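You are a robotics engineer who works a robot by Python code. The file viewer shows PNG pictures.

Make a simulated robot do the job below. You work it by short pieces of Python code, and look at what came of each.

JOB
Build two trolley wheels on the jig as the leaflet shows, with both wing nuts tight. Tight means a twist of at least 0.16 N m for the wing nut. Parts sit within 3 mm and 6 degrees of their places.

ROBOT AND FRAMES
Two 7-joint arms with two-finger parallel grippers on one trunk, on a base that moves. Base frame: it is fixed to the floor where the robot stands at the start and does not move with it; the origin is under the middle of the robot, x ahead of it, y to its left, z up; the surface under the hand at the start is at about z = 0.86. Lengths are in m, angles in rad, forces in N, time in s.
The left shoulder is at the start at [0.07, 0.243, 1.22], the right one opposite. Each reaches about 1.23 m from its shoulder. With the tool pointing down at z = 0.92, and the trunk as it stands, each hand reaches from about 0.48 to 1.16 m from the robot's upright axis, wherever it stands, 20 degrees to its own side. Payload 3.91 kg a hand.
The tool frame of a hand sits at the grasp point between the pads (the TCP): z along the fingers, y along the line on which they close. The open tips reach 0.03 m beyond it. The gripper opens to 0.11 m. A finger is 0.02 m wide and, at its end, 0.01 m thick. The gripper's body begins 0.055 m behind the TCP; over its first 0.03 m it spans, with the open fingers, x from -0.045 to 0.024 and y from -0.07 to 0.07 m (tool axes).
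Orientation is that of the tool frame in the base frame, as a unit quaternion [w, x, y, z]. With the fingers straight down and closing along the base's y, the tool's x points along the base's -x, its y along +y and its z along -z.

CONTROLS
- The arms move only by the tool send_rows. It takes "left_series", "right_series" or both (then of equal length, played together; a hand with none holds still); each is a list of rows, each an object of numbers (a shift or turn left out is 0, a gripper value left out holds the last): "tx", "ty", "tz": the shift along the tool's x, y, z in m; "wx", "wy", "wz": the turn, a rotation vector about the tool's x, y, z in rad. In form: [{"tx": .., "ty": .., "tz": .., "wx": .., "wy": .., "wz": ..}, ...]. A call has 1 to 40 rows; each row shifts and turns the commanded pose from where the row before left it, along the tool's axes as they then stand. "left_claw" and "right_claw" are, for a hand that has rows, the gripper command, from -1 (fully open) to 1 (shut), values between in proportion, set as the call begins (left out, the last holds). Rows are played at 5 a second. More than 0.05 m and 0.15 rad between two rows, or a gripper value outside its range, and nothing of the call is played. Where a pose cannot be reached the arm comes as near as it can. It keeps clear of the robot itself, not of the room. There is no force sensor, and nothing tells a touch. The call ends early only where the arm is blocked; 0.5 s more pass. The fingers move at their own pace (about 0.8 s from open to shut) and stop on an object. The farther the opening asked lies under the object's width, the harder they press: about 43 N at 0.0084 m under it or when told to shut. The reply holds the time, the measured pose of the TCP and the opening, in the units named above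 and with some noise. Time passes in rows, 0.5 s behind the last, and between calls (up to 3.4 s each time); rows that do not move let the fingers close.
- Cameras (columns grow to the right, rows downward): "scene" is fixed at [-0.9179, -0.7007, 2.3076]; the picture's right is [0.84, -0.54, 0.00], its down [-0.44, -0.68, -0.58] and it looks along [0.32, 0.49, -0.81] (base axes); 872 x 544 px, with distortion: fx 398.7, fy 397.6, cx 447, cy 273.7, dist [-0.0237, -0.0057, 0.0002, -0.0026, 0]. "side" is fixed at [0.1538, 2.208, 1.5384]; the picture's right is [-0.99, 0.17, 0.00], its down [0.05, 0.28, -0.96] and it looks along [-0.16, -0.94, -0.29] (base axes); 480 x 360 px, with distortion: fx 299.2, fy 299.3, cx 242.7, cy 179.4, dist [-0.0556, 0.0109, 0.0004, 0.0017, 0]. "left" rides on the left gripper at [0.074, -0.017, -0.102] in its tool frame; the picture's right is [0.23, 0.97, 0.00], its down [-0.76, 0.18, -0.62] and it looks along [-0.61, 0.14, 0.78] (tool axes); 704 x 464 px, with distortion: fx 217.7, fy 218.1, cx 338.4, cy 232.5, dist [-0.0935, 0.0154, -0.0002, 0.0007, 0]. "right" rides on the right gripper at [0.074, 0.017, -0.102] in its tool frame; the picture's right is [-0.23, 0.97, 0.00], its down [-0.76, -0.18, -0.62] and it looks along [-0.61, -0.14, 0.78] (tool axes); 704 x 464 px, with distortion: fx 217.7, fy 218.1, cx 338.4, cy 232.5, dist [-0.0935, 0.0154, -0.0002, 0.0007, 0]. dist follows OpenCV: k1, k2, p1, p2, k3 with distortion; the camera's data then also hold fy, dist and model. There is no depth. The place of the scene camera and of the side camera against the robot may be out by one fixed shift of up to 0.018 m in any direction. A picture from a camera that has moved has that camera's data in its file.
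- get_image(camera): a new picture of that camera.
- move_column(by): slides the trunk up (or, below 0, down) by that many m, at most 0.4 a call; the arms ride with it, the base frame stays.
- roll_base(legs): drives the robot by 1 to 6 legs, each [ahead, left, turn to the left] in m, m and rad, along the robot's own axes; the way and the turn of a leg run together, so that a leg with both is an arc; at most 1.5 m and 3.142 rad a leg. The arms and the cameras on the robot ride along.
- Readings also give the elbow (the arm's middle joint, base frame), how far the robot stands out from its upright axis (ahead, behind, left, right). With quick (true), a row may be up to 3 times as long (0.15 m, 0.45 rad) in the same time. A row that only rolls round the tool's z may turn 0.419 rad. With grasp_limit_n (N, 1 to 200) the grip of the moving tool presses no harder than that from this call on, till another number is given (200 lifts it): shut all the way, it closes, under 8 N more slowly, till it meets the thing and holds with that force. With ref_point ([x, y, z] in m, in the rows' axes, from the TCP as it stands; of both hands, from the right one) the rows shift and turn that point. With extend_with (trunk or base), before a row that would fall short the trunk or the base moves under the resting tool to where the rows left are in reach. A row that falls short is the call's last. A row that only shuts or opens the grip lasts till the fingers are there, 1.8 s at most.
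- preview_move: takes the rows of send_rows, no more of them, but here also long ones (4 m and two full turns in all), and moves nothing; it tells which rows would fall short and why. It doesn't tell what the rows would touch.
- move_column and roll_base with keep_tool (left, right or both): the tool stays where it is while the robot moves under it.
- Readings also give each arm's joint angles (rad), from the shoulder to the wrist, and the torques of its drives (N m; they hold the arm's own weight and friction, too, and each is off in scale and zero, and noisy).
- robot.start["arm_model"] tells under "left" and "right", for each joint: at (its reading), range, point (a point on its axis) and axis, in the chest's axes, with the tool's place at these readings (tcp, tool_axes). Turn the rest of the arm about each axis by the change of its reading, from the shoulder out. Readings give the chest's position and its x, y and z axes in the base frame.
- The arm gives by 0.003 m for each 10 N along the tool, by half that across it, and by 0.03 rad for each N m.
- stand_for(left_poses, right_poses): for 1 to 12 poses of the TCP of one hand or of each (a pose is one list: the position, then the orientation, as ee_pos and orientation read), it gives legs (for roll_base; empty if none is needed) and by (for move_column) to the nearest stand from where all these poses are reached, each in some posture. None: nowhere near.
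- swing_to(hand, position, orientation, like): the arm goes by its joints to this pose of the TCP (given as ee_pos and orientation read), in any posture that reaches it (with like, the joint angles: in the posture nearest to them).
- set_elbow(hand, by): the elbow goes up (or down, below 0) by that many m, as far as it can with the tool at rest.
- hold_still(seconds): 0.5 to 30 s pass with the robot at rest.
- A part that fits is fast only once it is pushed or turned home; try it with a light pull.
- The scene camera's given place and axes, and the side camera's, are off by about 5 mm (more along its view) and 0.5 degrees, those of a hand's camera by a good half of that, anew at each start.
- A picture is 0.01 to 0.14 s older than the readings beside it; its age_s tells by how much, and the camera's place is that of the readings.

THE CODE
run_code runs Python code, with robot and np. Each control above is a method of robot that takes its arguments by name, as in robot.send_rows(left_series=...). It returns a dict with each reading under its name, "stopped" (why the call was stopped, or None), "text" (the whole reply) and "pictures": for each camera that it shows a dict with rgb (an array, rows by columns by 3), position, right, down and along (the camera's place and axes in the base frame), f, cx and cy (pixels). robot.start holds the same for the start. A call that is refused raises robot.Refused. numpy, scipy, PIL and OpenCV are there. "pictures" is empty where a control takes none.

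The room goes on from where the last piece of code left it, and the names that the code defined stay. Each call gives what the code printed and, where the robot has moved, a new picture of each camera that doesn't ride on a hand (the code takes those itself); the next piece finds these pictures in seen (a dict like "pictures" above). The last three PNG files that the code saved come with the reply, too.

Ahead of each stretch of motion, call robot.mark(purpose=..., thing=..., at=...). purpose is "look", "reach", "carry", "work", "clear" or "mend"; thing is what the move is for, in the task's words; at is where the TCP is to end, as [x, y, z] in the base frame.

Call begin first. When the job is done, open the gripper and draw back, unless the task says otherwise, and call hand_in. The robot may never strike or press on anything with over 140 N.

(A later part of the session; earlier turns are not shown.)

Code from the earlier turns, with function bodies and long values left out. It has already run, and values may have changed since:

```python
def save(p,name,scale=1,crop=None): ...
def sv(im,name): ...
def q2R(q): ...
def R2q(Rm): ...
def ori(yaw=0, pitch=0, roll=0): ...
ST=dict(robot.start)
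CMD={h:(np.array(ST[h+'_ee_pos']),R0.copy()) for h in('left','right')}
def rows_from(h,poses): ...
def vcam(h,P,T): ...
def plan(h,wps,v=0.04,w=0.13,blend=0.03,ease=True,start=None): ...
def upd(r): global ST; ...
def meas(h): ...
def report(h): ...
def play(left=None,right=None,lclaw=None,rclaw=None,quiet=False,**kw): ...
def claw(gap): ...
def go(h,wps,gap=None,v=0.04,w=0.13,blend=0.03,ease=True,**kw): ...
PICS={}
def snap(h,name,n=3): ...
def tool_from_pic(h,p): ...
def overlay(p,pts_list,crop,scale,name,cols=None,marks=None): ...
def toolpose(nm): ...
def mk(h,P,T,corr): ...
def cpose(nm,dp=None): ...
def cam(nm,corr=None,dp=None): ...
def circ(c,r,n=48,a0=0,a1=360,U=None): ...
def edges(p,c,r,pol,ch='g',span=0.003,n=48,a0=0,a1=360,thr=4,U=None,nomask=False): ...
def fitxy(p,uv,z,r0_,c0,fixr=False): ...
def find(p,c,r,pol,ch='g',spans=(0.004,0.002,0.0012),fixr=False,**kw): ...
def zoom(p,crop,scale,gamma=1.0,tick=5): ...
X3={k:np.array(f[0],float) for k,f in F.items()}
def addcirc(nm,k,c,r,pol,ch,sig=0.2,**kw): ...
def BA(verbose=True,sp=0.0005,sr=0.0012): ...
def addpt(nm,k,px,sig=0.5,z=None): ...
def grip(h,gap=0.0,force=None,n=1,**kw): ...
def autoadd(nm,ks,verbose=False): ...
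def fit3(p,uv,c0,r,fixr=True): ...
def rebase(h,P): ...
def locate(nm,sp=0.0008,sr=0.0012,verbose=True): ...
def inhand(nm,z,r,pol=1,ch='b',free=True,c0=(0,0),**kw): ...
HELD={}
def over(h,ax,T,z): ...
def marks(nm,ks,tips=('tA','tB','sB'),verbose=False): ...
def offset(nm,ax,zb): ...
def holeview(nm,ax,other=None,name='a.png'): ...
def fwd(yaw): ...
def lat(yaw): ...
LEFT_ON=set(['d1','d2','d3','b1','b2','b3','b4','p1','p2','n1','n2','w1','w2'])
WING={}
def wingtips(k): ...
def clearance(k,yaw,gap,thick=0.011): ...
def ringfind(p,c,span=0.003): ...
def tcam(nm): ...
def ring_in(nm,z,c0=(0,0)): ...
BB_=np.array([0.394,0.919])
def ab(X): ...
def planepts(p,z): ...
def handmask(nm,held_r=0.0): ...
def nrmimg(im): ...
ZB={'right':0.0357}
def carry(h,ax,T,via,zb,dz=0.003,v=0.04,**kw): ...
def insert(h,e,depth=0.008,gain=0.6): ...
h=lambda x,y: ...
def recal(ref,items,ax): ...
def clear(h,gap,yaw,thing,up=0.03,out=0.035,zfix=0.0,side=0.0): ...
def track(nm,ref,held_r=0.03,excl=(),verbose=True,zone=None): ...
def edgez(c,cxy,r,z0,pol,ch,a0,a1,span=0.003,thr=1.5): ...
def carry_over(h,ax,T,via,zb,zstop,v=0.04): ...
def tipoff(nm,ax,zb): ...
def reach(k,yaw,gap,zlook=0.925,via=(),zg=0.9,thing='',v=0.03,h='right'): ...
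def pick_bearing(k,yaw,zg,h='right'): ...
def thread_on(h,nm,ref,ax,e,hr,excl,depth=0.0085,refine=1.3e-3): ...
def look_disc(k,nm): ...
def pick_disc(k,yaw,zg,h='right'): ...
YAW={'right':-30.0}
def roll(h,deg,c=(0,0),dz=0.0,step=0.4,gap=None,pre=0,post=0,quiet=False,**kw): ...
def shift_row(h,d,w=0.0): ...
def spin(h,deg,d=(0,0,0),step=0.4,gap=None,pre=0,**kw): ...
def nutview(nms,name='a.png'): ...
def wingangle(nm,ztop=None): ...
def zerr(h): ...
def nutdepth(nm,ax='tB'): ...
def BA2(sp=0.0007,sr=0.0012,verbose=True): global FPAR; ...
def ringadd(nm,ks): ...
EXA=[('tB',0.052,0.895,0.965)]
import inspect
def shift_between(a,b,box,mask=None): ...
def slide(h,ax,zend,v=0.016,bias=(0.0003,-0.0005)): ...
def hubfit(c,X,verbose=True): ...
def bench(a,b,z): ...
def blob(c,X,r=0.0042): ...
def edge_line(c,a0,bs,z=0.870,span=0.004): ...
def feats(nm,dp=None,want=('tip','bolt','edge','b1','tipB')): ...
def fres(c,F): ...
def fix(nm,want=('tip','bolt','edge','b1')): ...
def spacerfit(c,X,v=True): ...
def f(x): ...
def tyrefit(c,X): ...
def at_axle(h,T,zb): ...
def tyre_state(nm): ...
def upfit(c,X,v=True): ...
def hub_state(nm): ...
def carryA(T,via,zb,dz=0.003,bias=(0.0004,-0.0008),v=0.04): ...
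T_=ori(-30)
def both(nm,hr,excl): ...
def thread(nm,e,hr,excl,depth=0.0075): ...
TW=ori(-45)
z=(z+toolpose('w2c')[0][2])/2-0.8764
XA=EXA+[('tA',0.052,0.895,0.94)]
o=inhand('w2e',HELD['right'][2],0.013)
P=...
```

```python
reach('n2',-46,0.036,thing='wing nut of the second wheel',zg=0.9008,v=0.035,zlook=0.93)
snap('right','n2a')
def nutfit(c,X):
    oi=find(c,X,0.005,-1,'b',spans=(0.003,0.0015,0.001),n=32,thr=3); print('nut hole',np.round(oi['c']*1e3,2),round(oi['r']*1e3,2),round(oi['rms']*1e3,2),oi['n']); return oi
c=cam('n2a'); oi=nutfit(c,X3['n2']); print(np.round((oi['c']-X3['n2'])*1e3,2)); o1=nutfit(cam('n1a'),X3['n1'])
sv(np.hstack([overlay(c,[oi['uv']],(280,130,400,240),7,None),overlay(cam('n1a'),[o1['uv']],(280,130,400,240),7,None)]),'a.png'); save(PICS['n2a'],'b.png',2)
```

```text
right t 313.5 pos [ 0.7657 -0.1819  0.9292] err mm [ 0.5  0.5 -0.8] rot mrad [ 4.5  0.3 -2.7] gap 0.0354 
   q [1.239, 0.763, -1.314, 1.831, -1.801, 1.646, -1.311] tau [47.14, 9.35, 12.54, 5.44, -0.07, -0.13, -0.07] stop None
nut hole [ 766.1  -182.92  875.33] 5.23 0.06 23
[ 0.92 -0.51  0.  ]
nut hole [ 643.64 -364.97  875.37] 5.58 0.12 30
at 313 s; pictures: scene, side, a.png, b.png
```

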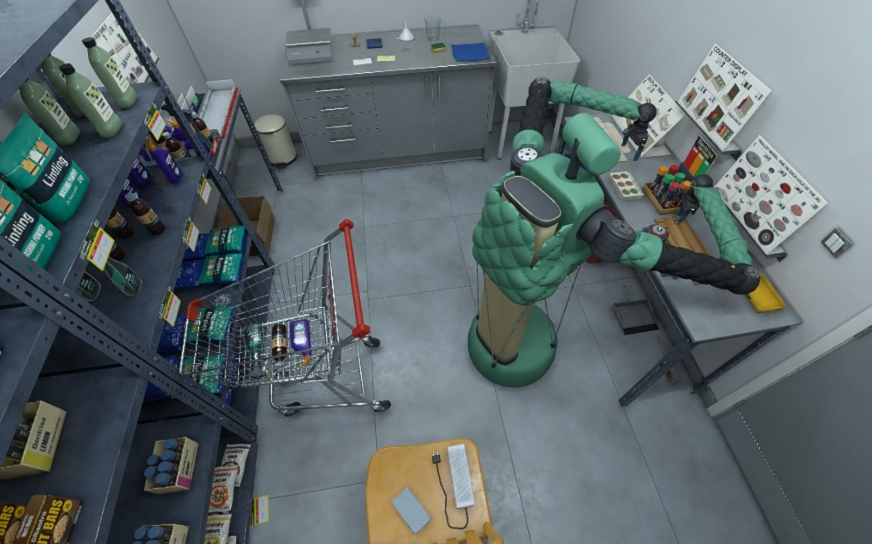

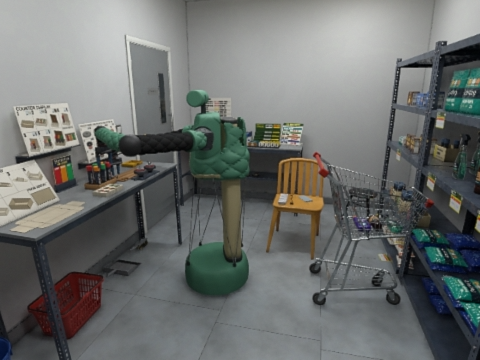

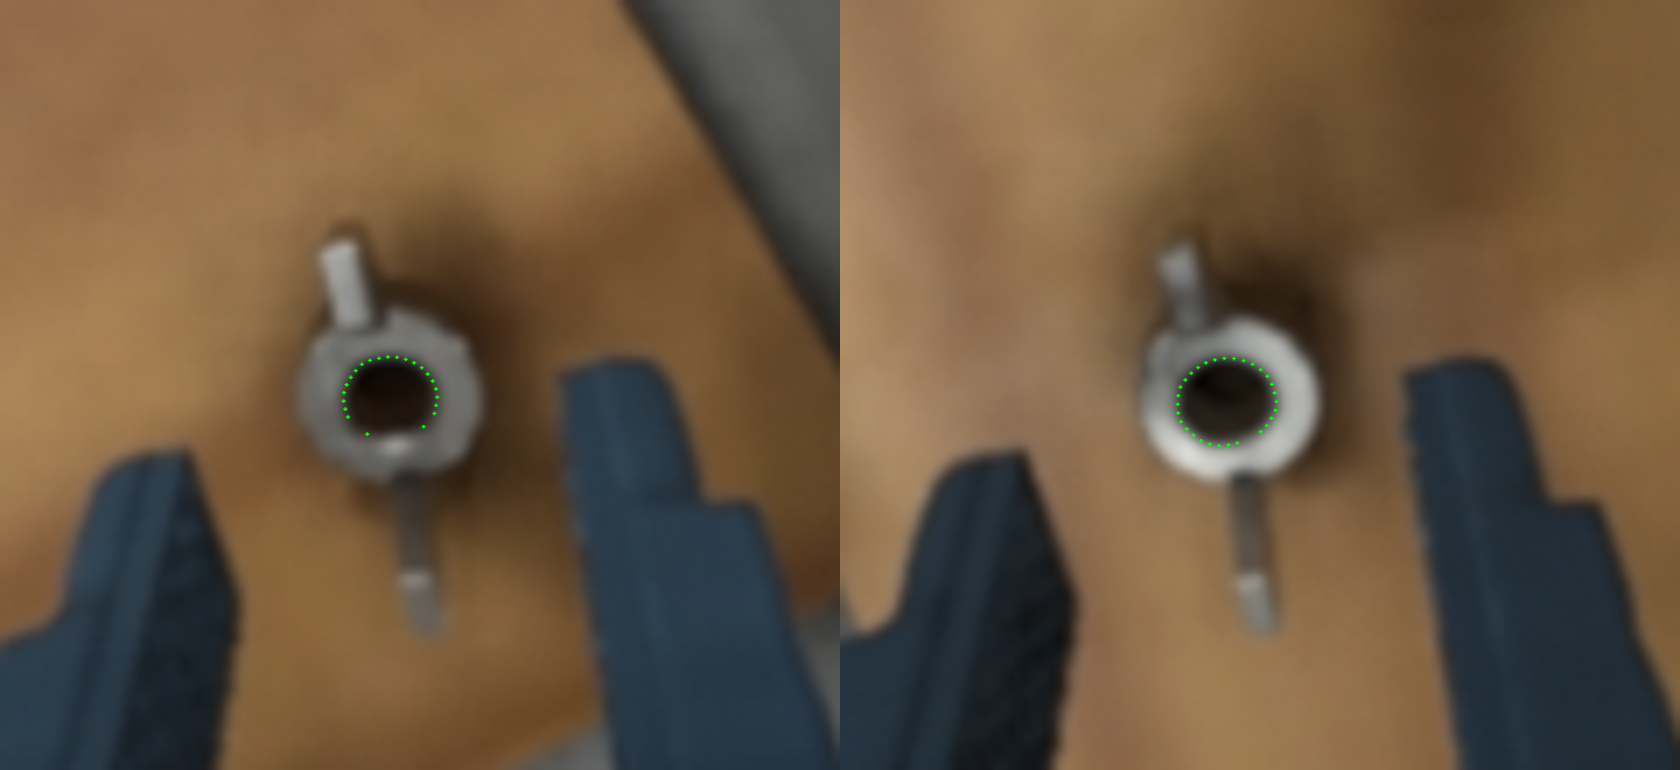

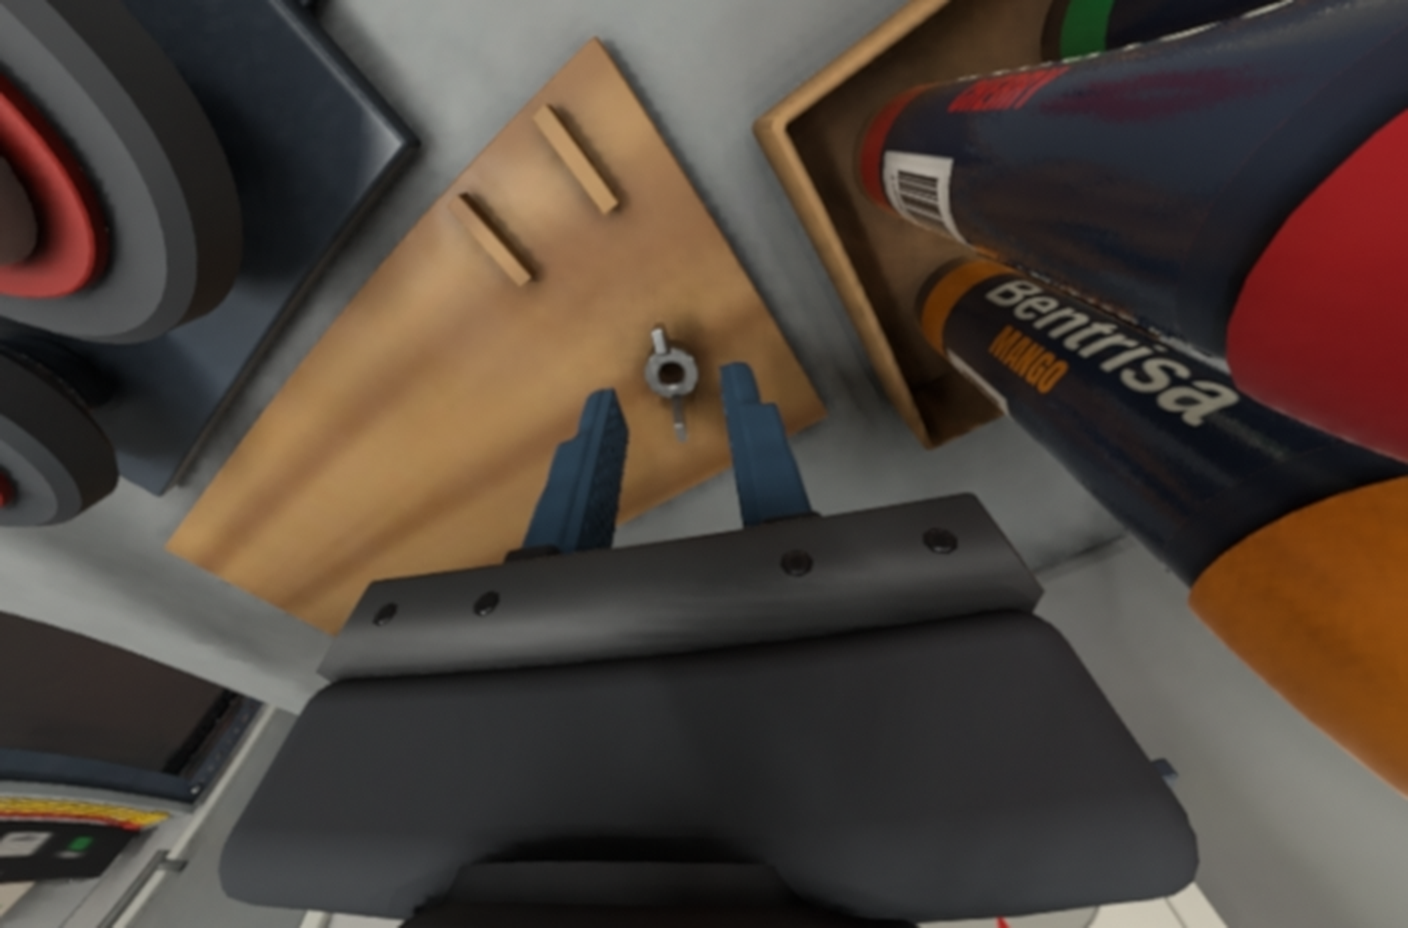

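```python
TN=ori(-46); X3['n2'][:2]=(X3['n2'][:2]+oi['c'][:2])/2
go('right',[((*X3['n2'][:2],0.9008),TN)],v=0.009)
snap('right','n2b'); z=toolpose('n2b')[0][2]; oi=nutfit(tcam('n2b'),[0,0,z-0.8753])
assert abs(oi['c'][0])<0.0025 and abs(oi['c'][1])<0.0025 and abs(z-0.9008)<0.002
grip('right',0,25)
snap('right','n2c'); z=(z+toolpose('n2c')[0][2])/2-0.8753; oi=nutfit(tcam('n2c'),[0,0,z]); o1=nutfit(tcam('n1c'),[0,0,0.0255])
sv(np.hstack([overlay(tcam('n2c'),[oi['uv']],(280,150,400,260),7,None),overlay(tcam('n1c'),[o1['uv']],(280,150,400,260),7,None)]),'a.png')
```

```text
right t 314.7 pos [ 0.7663 -0.1831  0.9004] err mm [ 0.7 -0.4 -0.4] rot mrad [ 4.5  0.3 -2.7] gap 0.0354 
   q [1.211, 0.761, -1.33, 1.819, -1.831, 1.614, -1.318] tau [47.73, 8.84, 13.11, 6.25, -0.11, -0.13, -0.09] stop None
nut hole [-0.45 -0.82 25.28] 5.23 0.18 30
right t 315.9 pos [ 0.7663 -0.1829  0.9008] err mm [ 0.7 -0.2  0. ] rot mrad [ 2.3  5.5 -0.9] gap 0.0201 
   q [1.211, 0.759, -1.33, 1.817, -1.827, 1.616, -1.319] tau [46.3, 10.01, 12.96, 6.1, 0.03, -0.09, -0.18] stop None
nut hole [-0.52 -0.34 25.45] 5.14 0.18 28
nut hole [-0.81 -0.17 25.5 ] 5.48 0.11 25
at 316 s; pictures: scene, side, a.png
```

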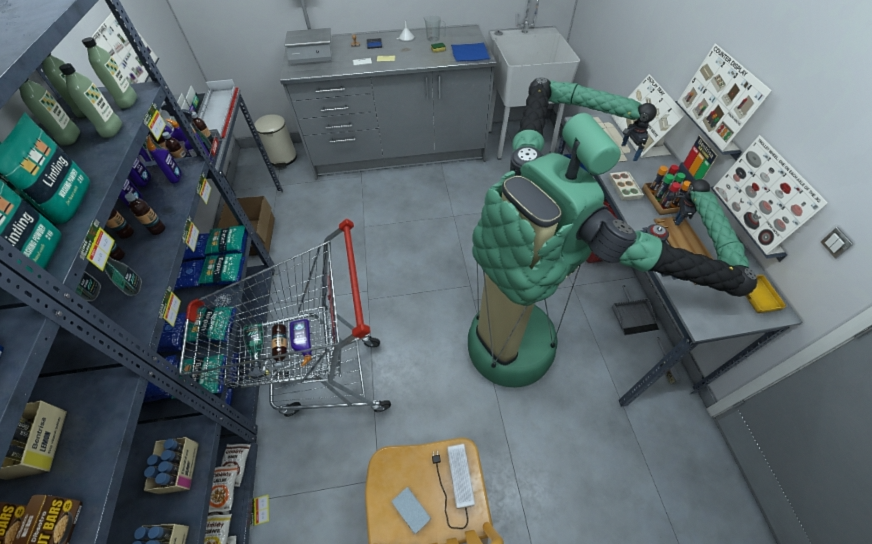

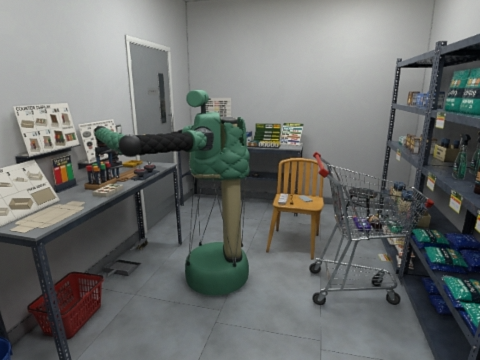

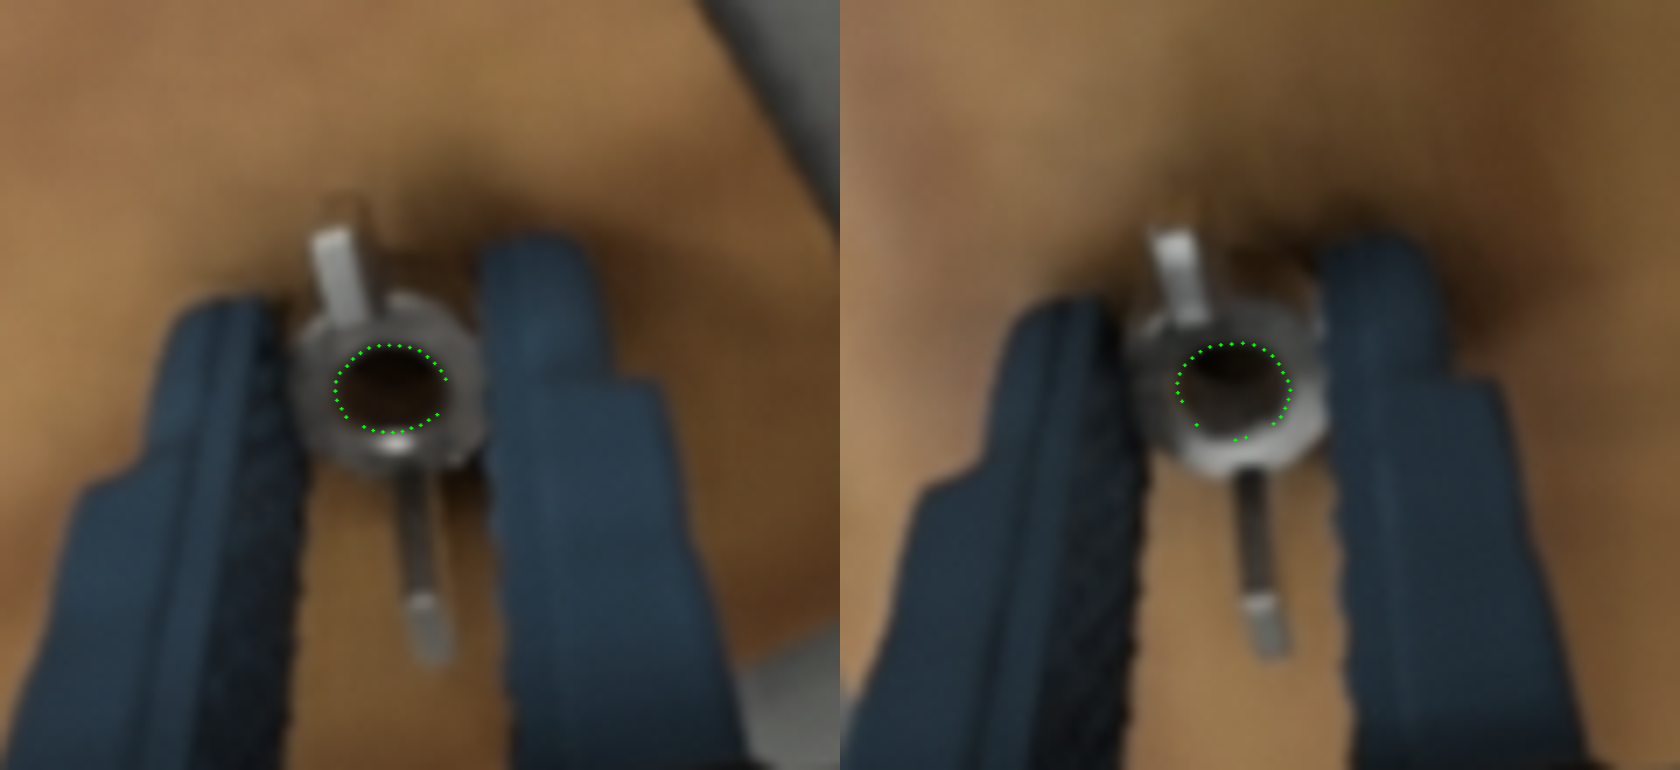

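```python
for n in [k for k in PICS if k[0]=='t' and k[1].isdigit()]:
    P,T=toolpose(n); print(n,np.round(P,4),round(np.degrees(np.arctan2(-T[1,0],-T[0,0]))),PICS[n]['gap'],np.round(PICS[n]['cmd'][0],4))
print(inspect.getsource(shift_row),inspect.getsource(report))
HELD['right']=np.array([-0.0007,-0.0003,0.0255]); ZB['right']=0.0362; LEFT_ON.discard('n2'); P=CMD['right'][0]
robot.mark(purpose='carry',thing='wing nut of the second wheel',at=[0.578,-0.1935,0.981])
carryA(T_,[(P+np.r_[-0.004*BB_,0.04],TN),((0.685,-0.195,1.02),ori(-38))],ZB['right'],dz=0.0035,bias=(0.0002,0.0),v=0.038)
e=both('n2d',0.025,XA); oi=nutfit(tcam('n2d'),HELD['right']); holeview('n2d','tA')
```

```text
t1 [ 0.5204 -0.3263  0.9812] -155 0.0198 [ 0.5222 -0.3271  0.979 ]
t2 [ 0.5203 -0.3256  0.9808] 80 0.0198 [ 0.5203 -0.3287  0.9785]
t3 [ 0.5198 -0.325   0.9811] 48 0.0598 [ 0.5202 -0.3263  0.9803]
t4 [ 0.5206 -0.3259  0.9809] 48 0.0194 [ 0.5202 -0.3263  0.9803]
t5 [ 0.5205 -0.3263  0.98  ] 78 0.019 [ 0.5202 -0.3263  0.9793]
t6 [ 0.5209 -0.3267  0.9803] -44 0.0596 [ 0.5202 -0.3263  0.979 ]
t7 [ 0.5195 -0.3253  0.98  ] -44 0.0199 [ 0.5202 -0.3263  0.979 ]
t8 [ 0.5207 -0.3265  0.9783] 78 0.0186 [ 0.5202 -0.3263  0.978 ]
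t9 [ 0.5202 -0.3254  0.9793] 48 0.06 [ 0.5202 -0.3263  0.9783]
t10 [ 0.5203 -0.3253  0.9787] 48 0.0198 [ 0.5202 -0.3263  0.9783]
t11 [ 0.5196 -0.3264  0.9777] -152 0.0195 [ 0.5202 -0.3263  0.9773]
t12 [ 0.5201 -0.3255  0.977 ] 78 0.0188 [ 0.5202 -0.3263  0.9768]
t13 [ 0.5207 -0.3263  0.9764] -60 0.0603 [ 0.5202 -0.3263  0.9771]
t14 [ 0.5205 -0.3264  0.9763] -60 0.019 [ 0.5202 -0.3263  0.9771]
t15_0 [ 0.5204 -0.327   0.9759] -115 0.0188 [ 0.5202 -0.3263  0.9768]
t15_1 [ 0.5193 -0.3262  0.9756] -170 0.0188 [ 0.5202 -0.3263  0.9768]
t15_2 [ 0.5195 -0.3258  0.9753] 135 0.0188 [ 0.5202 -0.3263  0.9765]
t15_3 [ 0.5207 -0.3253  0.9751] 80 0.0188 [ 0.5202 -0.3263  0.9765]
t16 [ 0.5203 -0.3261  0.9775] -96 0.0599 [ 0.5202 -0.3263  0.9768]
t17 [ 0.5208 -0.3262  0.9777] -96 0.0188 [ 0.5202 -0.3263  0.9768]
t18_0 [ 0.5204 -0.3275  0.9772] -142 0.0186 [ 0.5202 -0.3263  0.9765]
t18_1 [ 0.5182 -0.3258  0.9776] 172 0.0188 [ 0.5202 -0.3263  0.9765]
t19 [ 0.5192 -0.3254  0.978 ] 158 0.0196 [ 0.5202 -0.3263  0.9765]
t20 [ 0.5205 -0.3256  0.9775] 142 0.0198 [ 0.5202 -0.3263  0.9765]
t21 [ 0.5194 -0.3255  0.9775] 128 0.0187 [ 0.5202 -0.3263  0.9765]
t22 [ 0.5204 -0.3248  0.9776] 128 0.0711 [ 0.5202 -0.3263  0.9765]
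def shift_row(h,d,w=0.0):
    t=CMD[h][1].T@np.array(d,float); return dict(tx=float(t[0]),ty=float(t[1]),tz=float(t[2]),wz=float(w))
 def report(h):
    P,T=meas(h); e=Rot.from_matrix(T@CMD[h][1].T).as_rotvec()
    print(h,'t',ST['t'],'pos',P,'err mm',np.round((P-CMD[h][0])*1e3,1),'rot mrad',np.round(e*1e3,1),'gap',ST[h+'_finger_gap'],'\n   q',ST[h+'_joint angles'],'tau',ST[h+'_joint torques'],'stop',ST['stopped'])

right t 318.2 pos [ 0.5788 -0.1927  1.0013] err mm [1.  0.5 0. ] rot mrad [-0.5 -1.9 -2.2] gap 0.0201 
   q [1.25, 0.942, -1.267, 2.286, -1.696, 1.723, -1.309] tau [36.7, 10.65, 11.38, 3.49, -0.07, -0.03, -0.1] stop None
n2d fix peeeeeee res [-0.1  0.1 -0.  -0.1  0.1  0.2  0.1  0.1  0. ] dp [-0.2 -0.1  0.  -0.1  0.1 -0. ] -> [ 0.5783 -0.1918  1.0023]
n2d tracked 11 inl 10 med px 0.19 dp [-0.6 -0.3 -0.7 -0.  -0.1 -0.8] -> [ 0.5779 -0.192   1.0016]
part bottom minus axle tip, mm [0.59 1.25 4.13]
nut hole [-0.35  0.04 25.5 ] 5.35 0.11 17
at 318 s; pictures: scene, side, a.png
```

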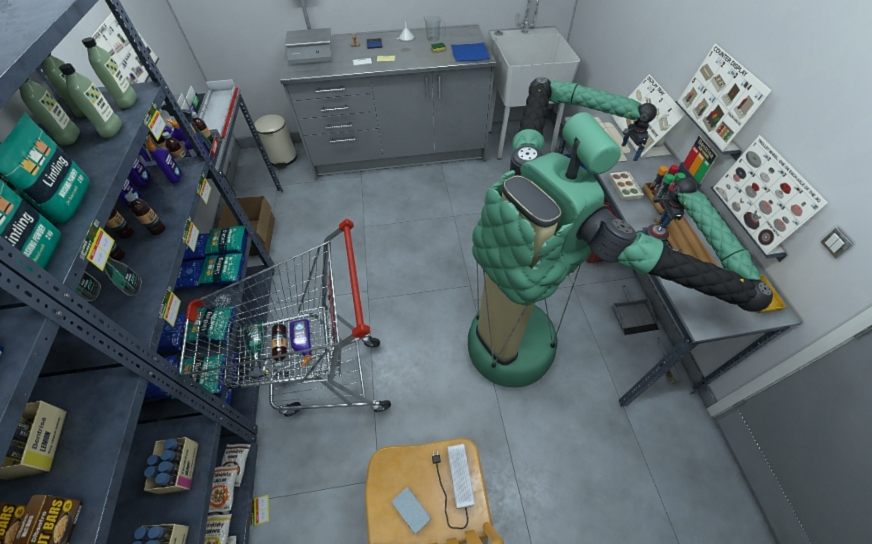

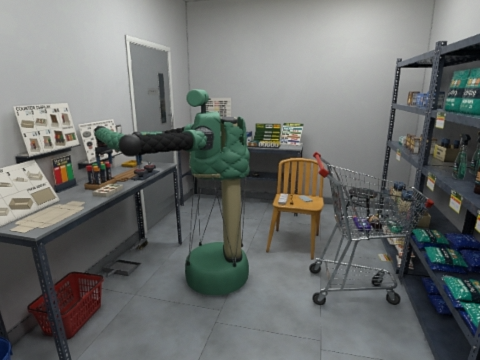

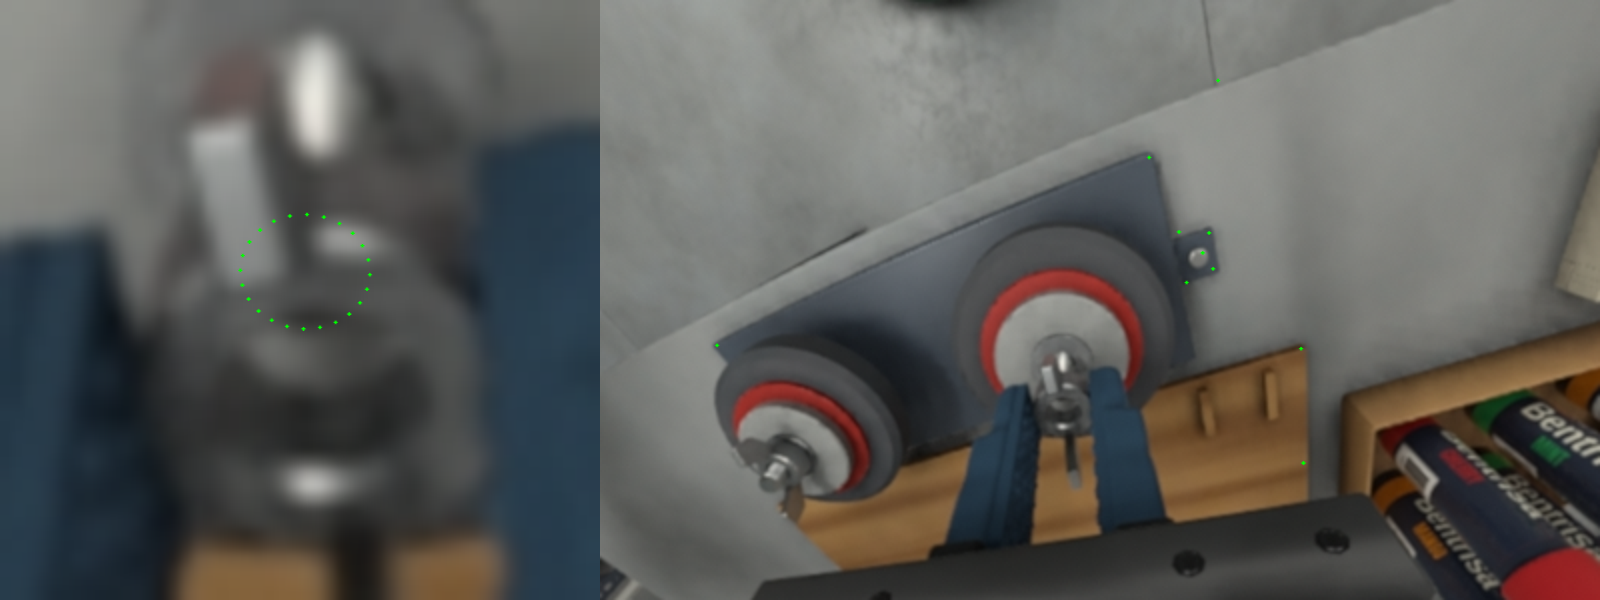

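```python
e=thread('n2e',e,0.025,XA,depth=0.007); holeview('n2e','tA'); print(wingangle('n2e',cpose('n2e')[0][2]-0.0255+0.0135), wingangle('n1e',cpose('n1e')[0][2]-0.0255+0.0135))
```

```text
n2ex fix peeeeeee res [ 0.1  0.1  0.  -0.1 -0.   0.2 -0.1  0.  -0.1] dp [ 0.4 -0.   0.1  0.  -0.2 -0.1] -> [ 0.5773 -0.1933  1.0007]
n2ex tracked 11 inl 8 med px 0.33 dp [ 0.2  0.3 -0.3 -0.   0.2 -1.4] -> [ 0.5772 -0.193   1.0003]
part bottom minus axle tip, mm [-0.28  0.01  2.69]
right t 319.7 pos [ 0.5765 -0.1933  0.9924] err mm [-1.   0.8 -0.3] rot mrad [-1.  -3.9 -2.2] gap 0.0201 
   q [1.237, 0.946, -1.274, 2.288, -1.714, 1.712, -1.314] tau [35.72, 10.72, 10.98, 3.53, 0.11, -0.05, -0.14] stop None
n2e fix peeeeeee res [ 0.   0.3 -0.  -0.1 -0.   0.   0.1  0.2 -0.1] dp [ 0.4 -0.3  0.2 -0.1 -0.2 -0.1] -> [ 0.5775 -0.1934  0.9929]
n2e tracked 12 inl 8 med px 0.17 dp [-0.  -0.3  0.5  0.1  0.5 -0.2] -> [ 0.5771 -0.1934  0.9933]
part bottom minus axle tip, mm [-0.23 -0.27 -4.71]
(np.float64(155.5794733661295), np.float64(3.0), np.float64(0.0), -0.001) (np.float64(173.93146456894834), np.float64(2.0), np.float64(0.0), -0.0005)
at 320 s; pictures: scene, side, a.png
```

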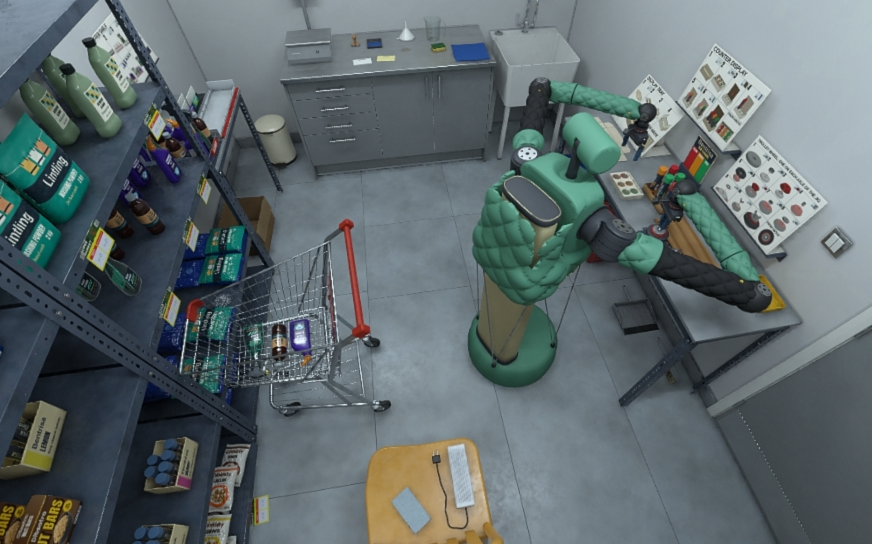

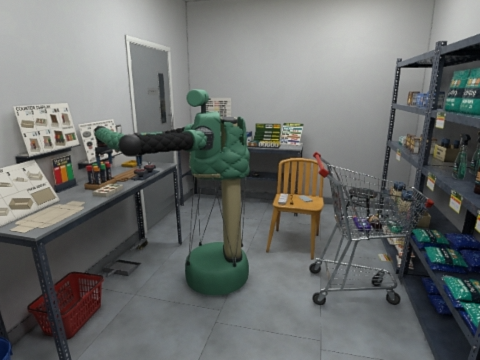

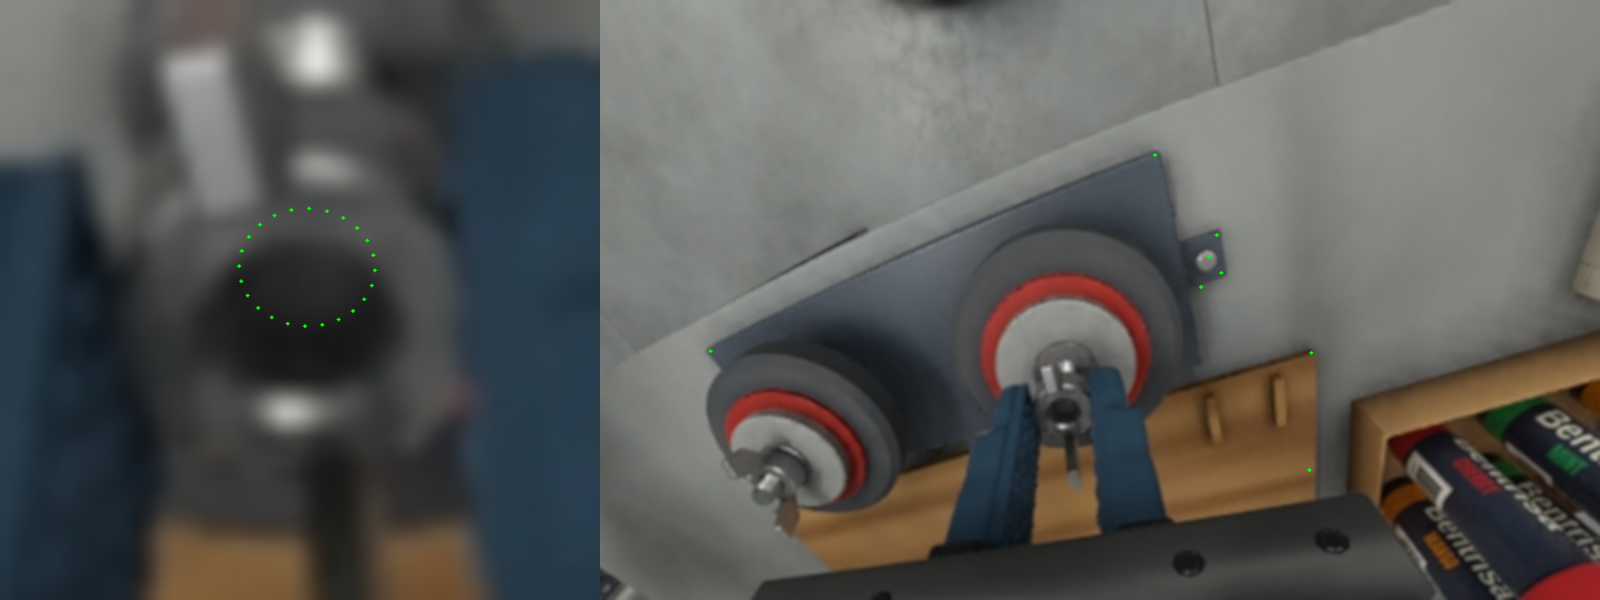

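```python
C=np.array([0.5773,-0.1936]); P=CMD['right'][0]
robot.mark(purpose='work',thing='wing nut of the second wheel',at=[*C,0.9795])
n=11; play(right=[(P+(np.r_[C,0.9815]-P)*(i/n),ori(-30+89*i/n)) for i in range(1,n+1)]); YAW['right']=59.
snap('right','s0'); print(wingangle('s0',toolpose('s0')[0][2]-0.012))
spin('right',330,d=(0,0,-0.0026))
snap('right','s1'); print(wingangle('s1',toolpose('s1')[0][2]-0.012), zerr('right'))
for nm in('s0','s1','t2'): nutdepth(nm,'tA')
nutview(['n2e','s0','s1','t2'])
```

```text
right t 322.2 pos [ 0.5785 -0.193   0.9829] err mm [1.2 0.6 1.4] rot mrad [-1.2  6.2 -1.4] gap 0.02 
   q [1.272, 0.953, -1.335, 2.279, -1.71, 1.676, -2.869] tau [38.77, 10.66, 11.52, 1.41, -0.44, -0.14, -0.06] stop None
(np.float64(121.11566631346582), np.float64(-11.0), np.float64(0.0), 0.0005)
right t 325.7 pos [ 0.5771 -0.1943  0.9786] err mm [-0.2 -0.7 -0.3] rot mrad [ 2.8 -2.9  3.3] gap 0.0199 
   q [1.051, 0.904, -1.079, 2.283, -1.775, 1.819, 2.861] tau [33.8, 15.15, 10.24, 4.34, -0.15, -0.26, -0.03] stop None
   yaw -271.0 ['of: [0.175, -5.76]']
(np.float64(164.7805522506359), np.float64(-12.0), np.float64(-0.0005), 0.0005) 0.00330925233848062
s0 hand z 0.9824 tip [ 0.5785 -0.1927] 22 nut top 0.9558 score 63 disc z 0.9383
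s1 hand z 0.9798 tip [ 0.5777 -0.193 ] 19 nut top 0.9554 score 233 disc z 0.9374
t2 hand z 0.9808 tip [ 0.5207 -0.3249] 17 nut top 0.9556 score 189 disc z 0.9377
at 326 s; pictures: scene, side, a.png
```

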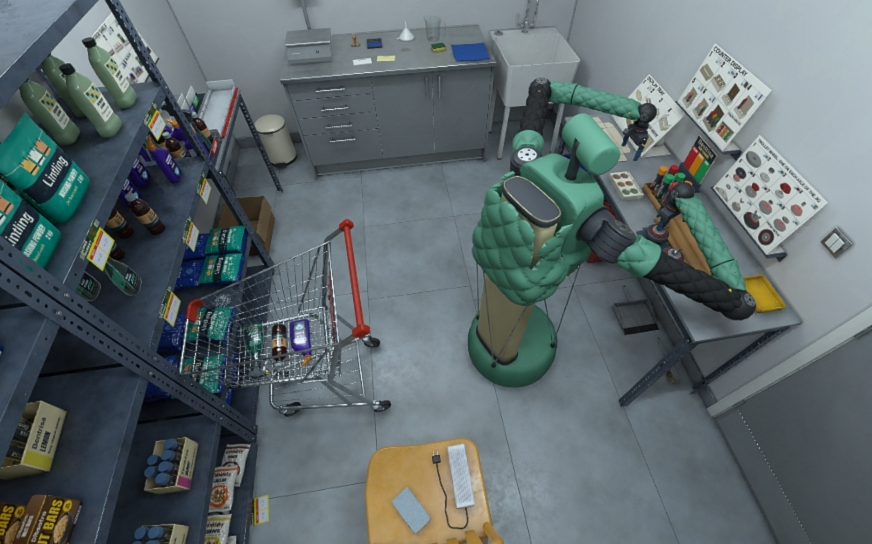

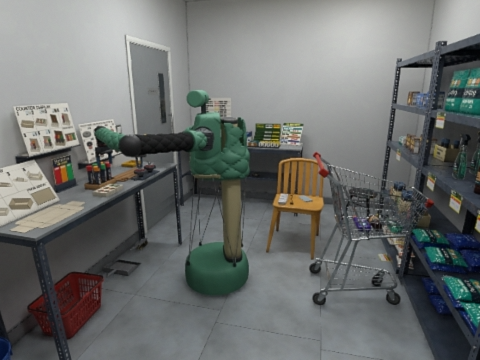

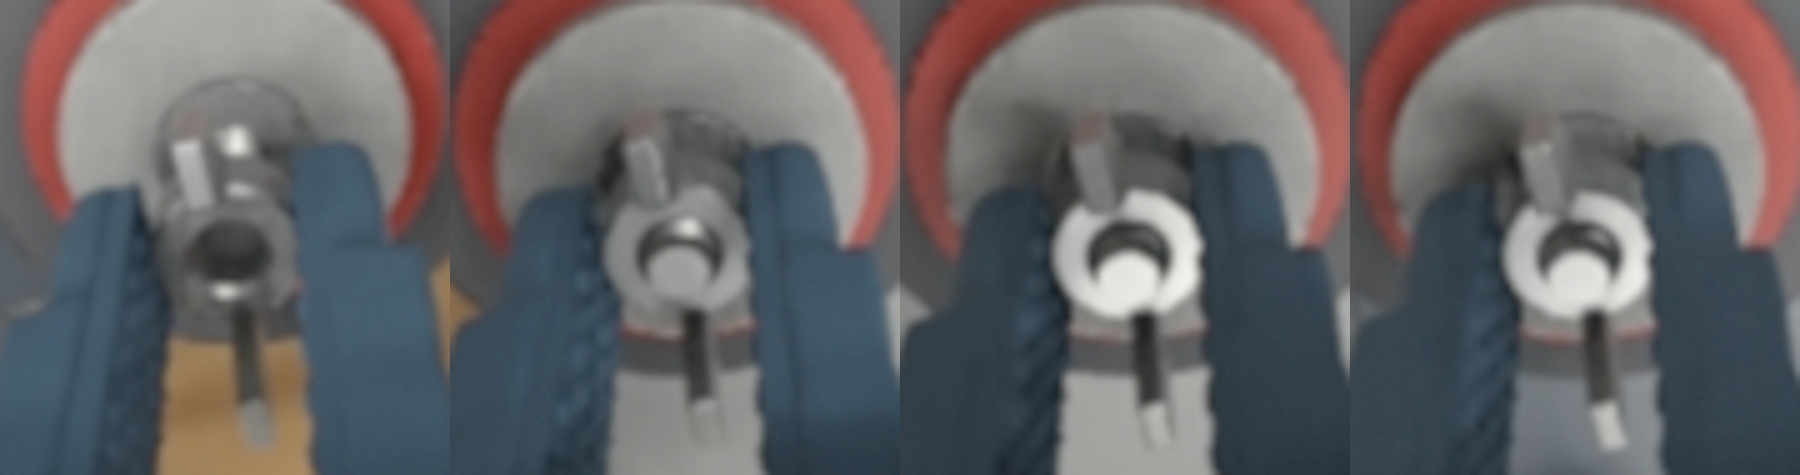

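```python
def stroke(back,fw,z0,dz,nm):
    spin('right',-back,d=(0,0,z0-CMD['right'][0][2]),gap=0.06,pre=3)
    snap('right',nm+'o')
    grip('right',0,25); snap('right',nm+'c')
    assert 0.018<ST['right_finger_gap']<0.0225, ST['right_finger_gap']
    spin('right',fw,d=(0,0,dz)); snap('right',nm); print('lag mrad',round(zerr('right')*1e3,1)); nutdepth(nm,'tA')
stroke(330,330,0.9798,-0.0012,'s2')
nutview(['s2o','s2c','s2','t5'])
```

```text
right t 330.4 pos [ 0.5787 -0.1932  0.9797] err mm [ 1.4  0.4 -0.1] rot mrad [ 0.8  2.7 -3.1] gap 0.0597 
   q [1.276, 0.955, -1.337, 2.283, -1.71, 1.67, -2.869] tau [36.26, 9.9, 10.75, 3.3, -0.01, -0.18, -0.03] stop None
   yaw 59.0 ['z of: [5.934, 0.0]']
right t 332.4 pos [ 0.5786 -0.1937  0.9799] err mm [ 1.3 -0.1  0.1] rot mrad [0.8 2.7 1.4] gap 0.0189 
   q [1.278, 0.953, -1.337, 2.283, -1.71, 1.674, -2.869] tau [35.91, 8.57, 10.26, 5.4, 0.16, -0.49, -0.07] stop None
right t 336.1 pos [ 0.577  -0.1945  0.9784] err mm [-0.3 -0.9 -0.2] rot mrad [ 0.   0.  -5.2] gap 0.0189 
   q [1.047, 0.902, -1.077, 2.283, -1.778, 1.822, 2.866] tau [35.72, 15.12, 10.63, 4.56, -0.01, -0.39, -0.23] stop None
   yaw -271.0 ['of: [0.175, -5.76]']
lag mrad -5.2
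s2 hand z 0.9790 tip [ 0.5776 -0.1923] 29 nut top 0.9518 score 198 disc z 0.9369
at 336 s; pictures: scene, side, a.png
```

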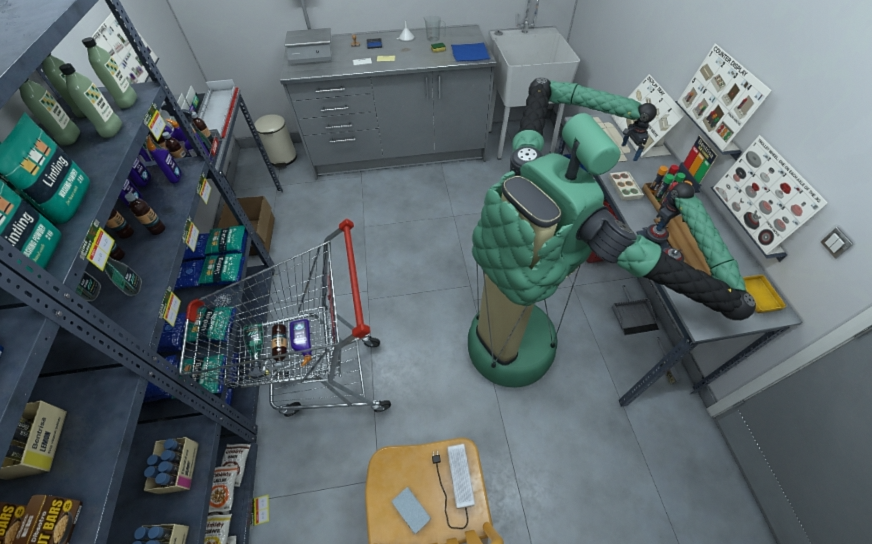

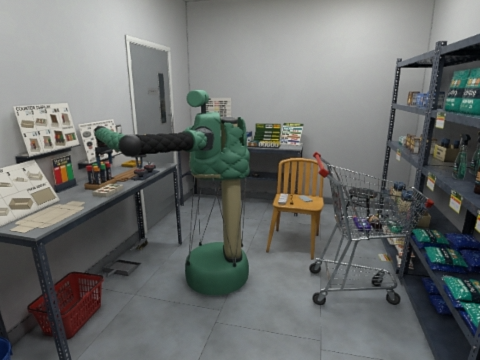

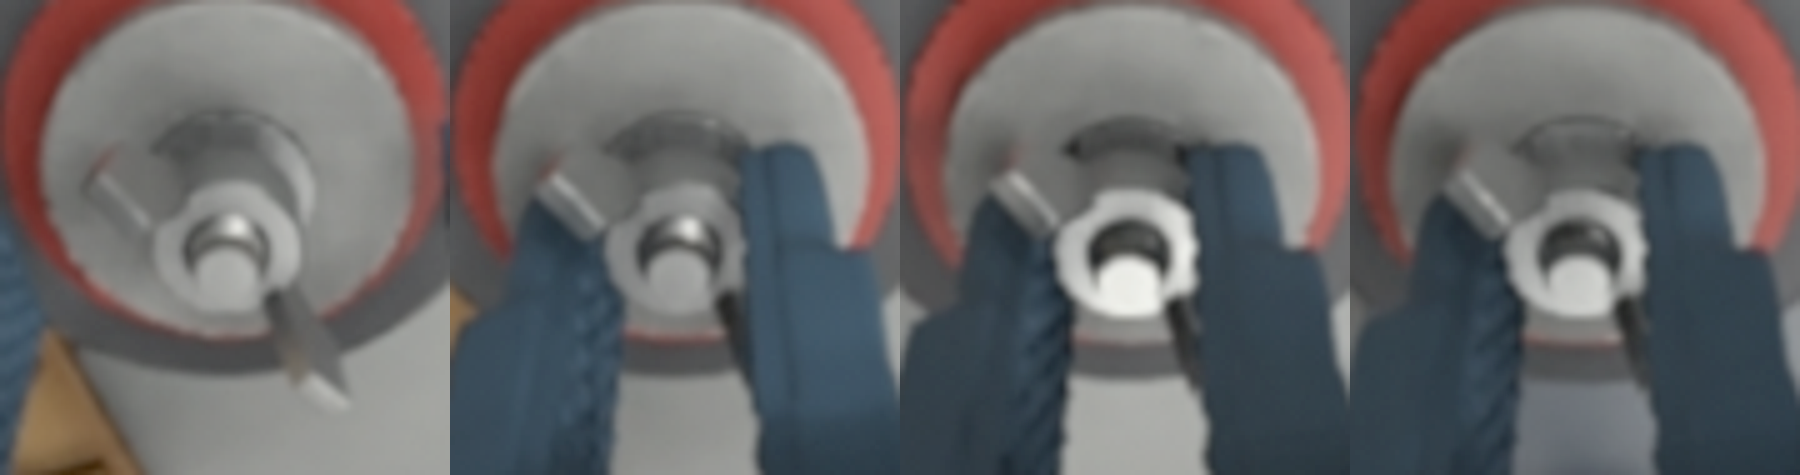

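```python
stroke(240,240,0.9786,-0.001,'s3')
assert ST['right_joint torques'][6]<0.12
spin('right',-330,d=(0,0,0.9777-CMD['right'][0][2]),gap=0.06,pre=3); snap('right','s4o')
grip('right',0,25); snap('right','s4c'); assert 0.018<ST['right_finger_gap']<0.0225
spin('right',330,d=(0,0,-0.0012)); snap('right','s4'); print('lag mrad',round(zerr('right')*1e3,1)); nutdepth('s4','tA'); nutdepth('t12')
nutview(['s3','s4c','s4','t12'])
```

```text
right t 339.9 pos [ 0.5761 -0.1932  0.978 ] err mm [-1.2  0.4 -0.6] rot mrad [-2.5 -1.4  0.7] gap 0.06 
   q [1.216, 0.944, -1.281, 2.283, -1.737, 1.705, -1.304] tau [36.54, 11.89, 11.0, 4.86, -0.08, -0.16, -0.07] stop None
   yaw -31.0 ['f: [4.363, -1.571]']
right t 342.0 pos [ 0.5787 -0.1945  0.979 ] err mm [ 1.4 -0.9  0.4] rot mrad [1.1 3.9 0.7] gap 0.0197 
   q [1.215, 0.946, -1.278, 2.283, -1.733, 1.702, -1.307] tau [35.92, 11.51, 10.93, 4.08, -0.07, -0.5, -0.22] stop None
right t 344.9 pos [ 0.5781 -0.1943  0.9769] err mm [ 0.8 -0.7 -0.7] rot mrad [4.3 1.4 0.5] gap 0.0185 
   q [1.047, 0.904, -1.077, 2.283, -1.778, 1.819, 2.861] tau [36.72, 14.8, 11.61, 4.75, -0.14, -0.24, -0.09] stop None
   yaw -271.0 ['of: [0.175, -5.76]']
lag mrad 0.5
s3 hand z 0.9773 tip [ 0.5777 -0.1935] 26 nut top 0.9526 score 197 disc z 0.9364
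right t 349.5 pos [ 0.5781 -0.1927  0.9777] err mm [0.8 0.9 0. ] rot mrad [1.5 5.5 1.4] gap 0.0598 
   q [1.278, 0.953, -1.353, 2.281, -1.717, 1.662, -2.871] tau [36.66, 10.01, 11.79, 4.99, -0.06, -0.27, -0.04] stop None
   yaw 59.0 ['z of: [5.934, 0.0]']
right t 351.2 pos [ 0.5792 -0.192   0.9776] err mm [ 1.9  1.6 -0.1] rot mrad [ 0.8  2.7 -4.9] gap 0.0199 
   q [1.278, 0.953, -1.351, 2.281, -1.719, 1.663, -2.866] tau [36.69, 11.18, 10.98, 3.94, -0.02, 0.17, -0.08] stop None
right t 354.8 pos [ 0.578  -0.1933  0.9769] err mm [0.7 0.3 0.4] rot mrad [ 2.8 -0.  -2.3] gap 0.0187 
   q [1.044, 0.902, -1.075, 2.283, -1.782, 1.822, 2.861] tau [35.8, 14.72, 10.36, 5.07, -0.23, -0.35, -0.23] stop None
   yaw -271.0 ['of: [0.175, -5.76]']
lag mrad -2.3
s4 hand z 0.9771 tip [ 0.5778 -0.1921] 29 nut top 0.9514 score 144 disc z 0.9386
t12 hand z 0.9770 tip [ 0.5206 -0.3247] 28 nut top 0.9520 score 103 disc z 0.9375
at 355 s; pictures: scene, side, a.png
```

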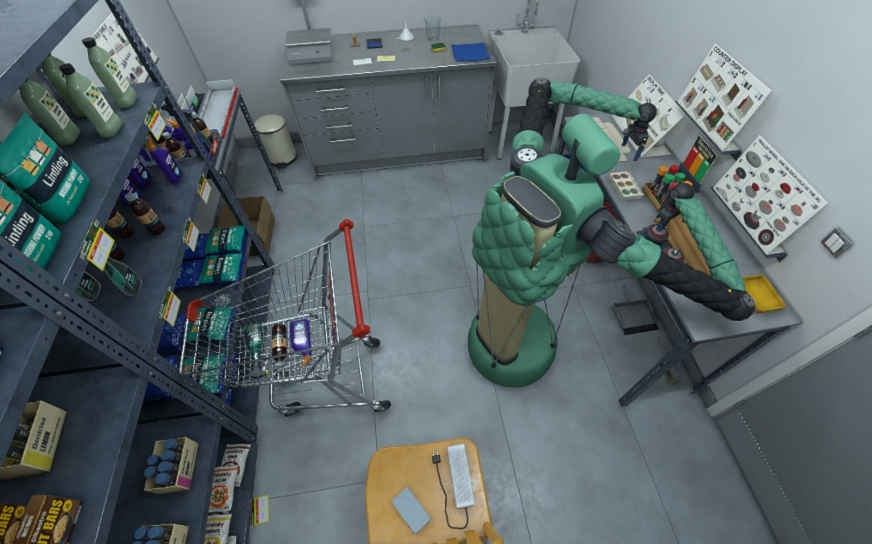

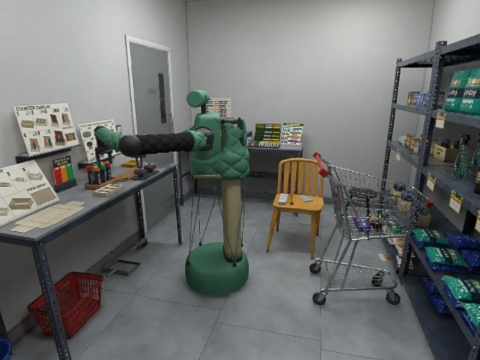

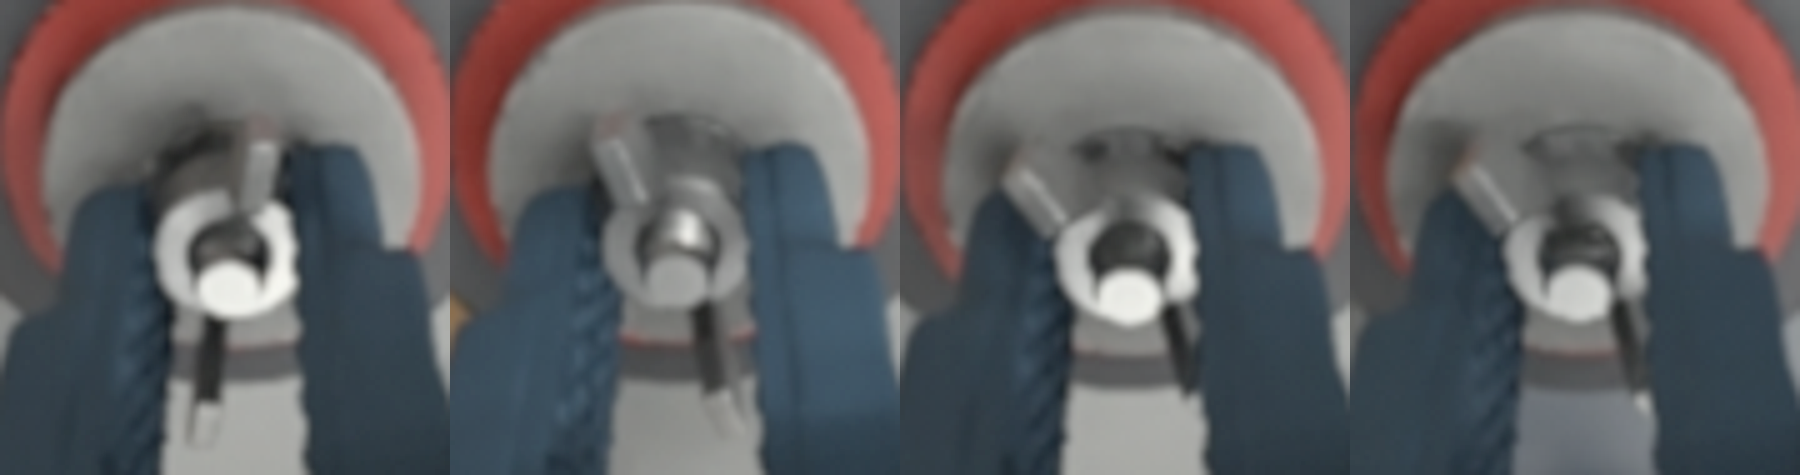

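```python
sv(np.vstack([np.hstack([zoom(PICS[n],(290,155,380,250),4,0.7,tick=0) for n in row]) for row in(('t14','t15_1','t15_3','t16','t17'),('t18_0','t18_1','t19','t20','t21'))]),'b.png')
spin('right',-236,d=(0,0,0.9768-CMD['right'][0][2]),gap=0.06,pre=3); snap('right','s5o')
grip('right',0,25); snap('right','s5c'); assert 0.018<ST['right_finger_gap']<0.0225
spin('right',150,d=(0,0,-0.0005)); snap('right','s5'); print('lag mrad',round(zerr('right')*1e3,1)); nutdepth('s5','tA')
nutview(['s5o','s5c','s5'])
```

```text
right t 358.8 pos [ 0.5785 -0.1929  0.977 ] err mm [1.2 0.7 0.2] rot mrad [ 1.2  3.8 -0.4] gap 0.0601 
   q [1.213, 0.944, -1.276, 2.281, -1.735, 1.703, -1.236] tau [35.73, 12.59, 10.52, 4.72, -0.03, -0.14, 0.0] stop None
   yaw -35.0 ['f: [4.189, -1.745]']
right t 360.6 pos [ 0.5773 -0.1942  0.9754] err mm [ 0.  -0.6 -1.4] rot mrad [-0.7  4.4 -0.4] gap 0.0195 
   q [1.213, 0.944, -1.276, 2.279, -1.735, 1.707, -1.236] tau [36.13, 11.47, 11.13, 3.98, -0.13, -0.34, -0.17] stop None
right t 362.6 pos [ 0.5764 -0.1943  0.9756] err mm [-0.9 -0.7 -0.7] rot mrad [0.3 6.  1.2] gap 0.0185 
   q [1.11, 0.923, -1.159, 2.279, -1.761, 1.772, 1.367] tau [38.3, 14.72, 12.17, 2.91, -0.72, -0.24, 0.0] stop None
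   yaw -185.0 ['f: [1.571, -4.363]']
lag mrad 1.2
s5 hand z 0.9757 tip [ 0.5767 -0.1936] 27 nut top 0.9502 score 59 disc z 0.9356
at 363 s; pictures: scene, side, b.png, a.png
```

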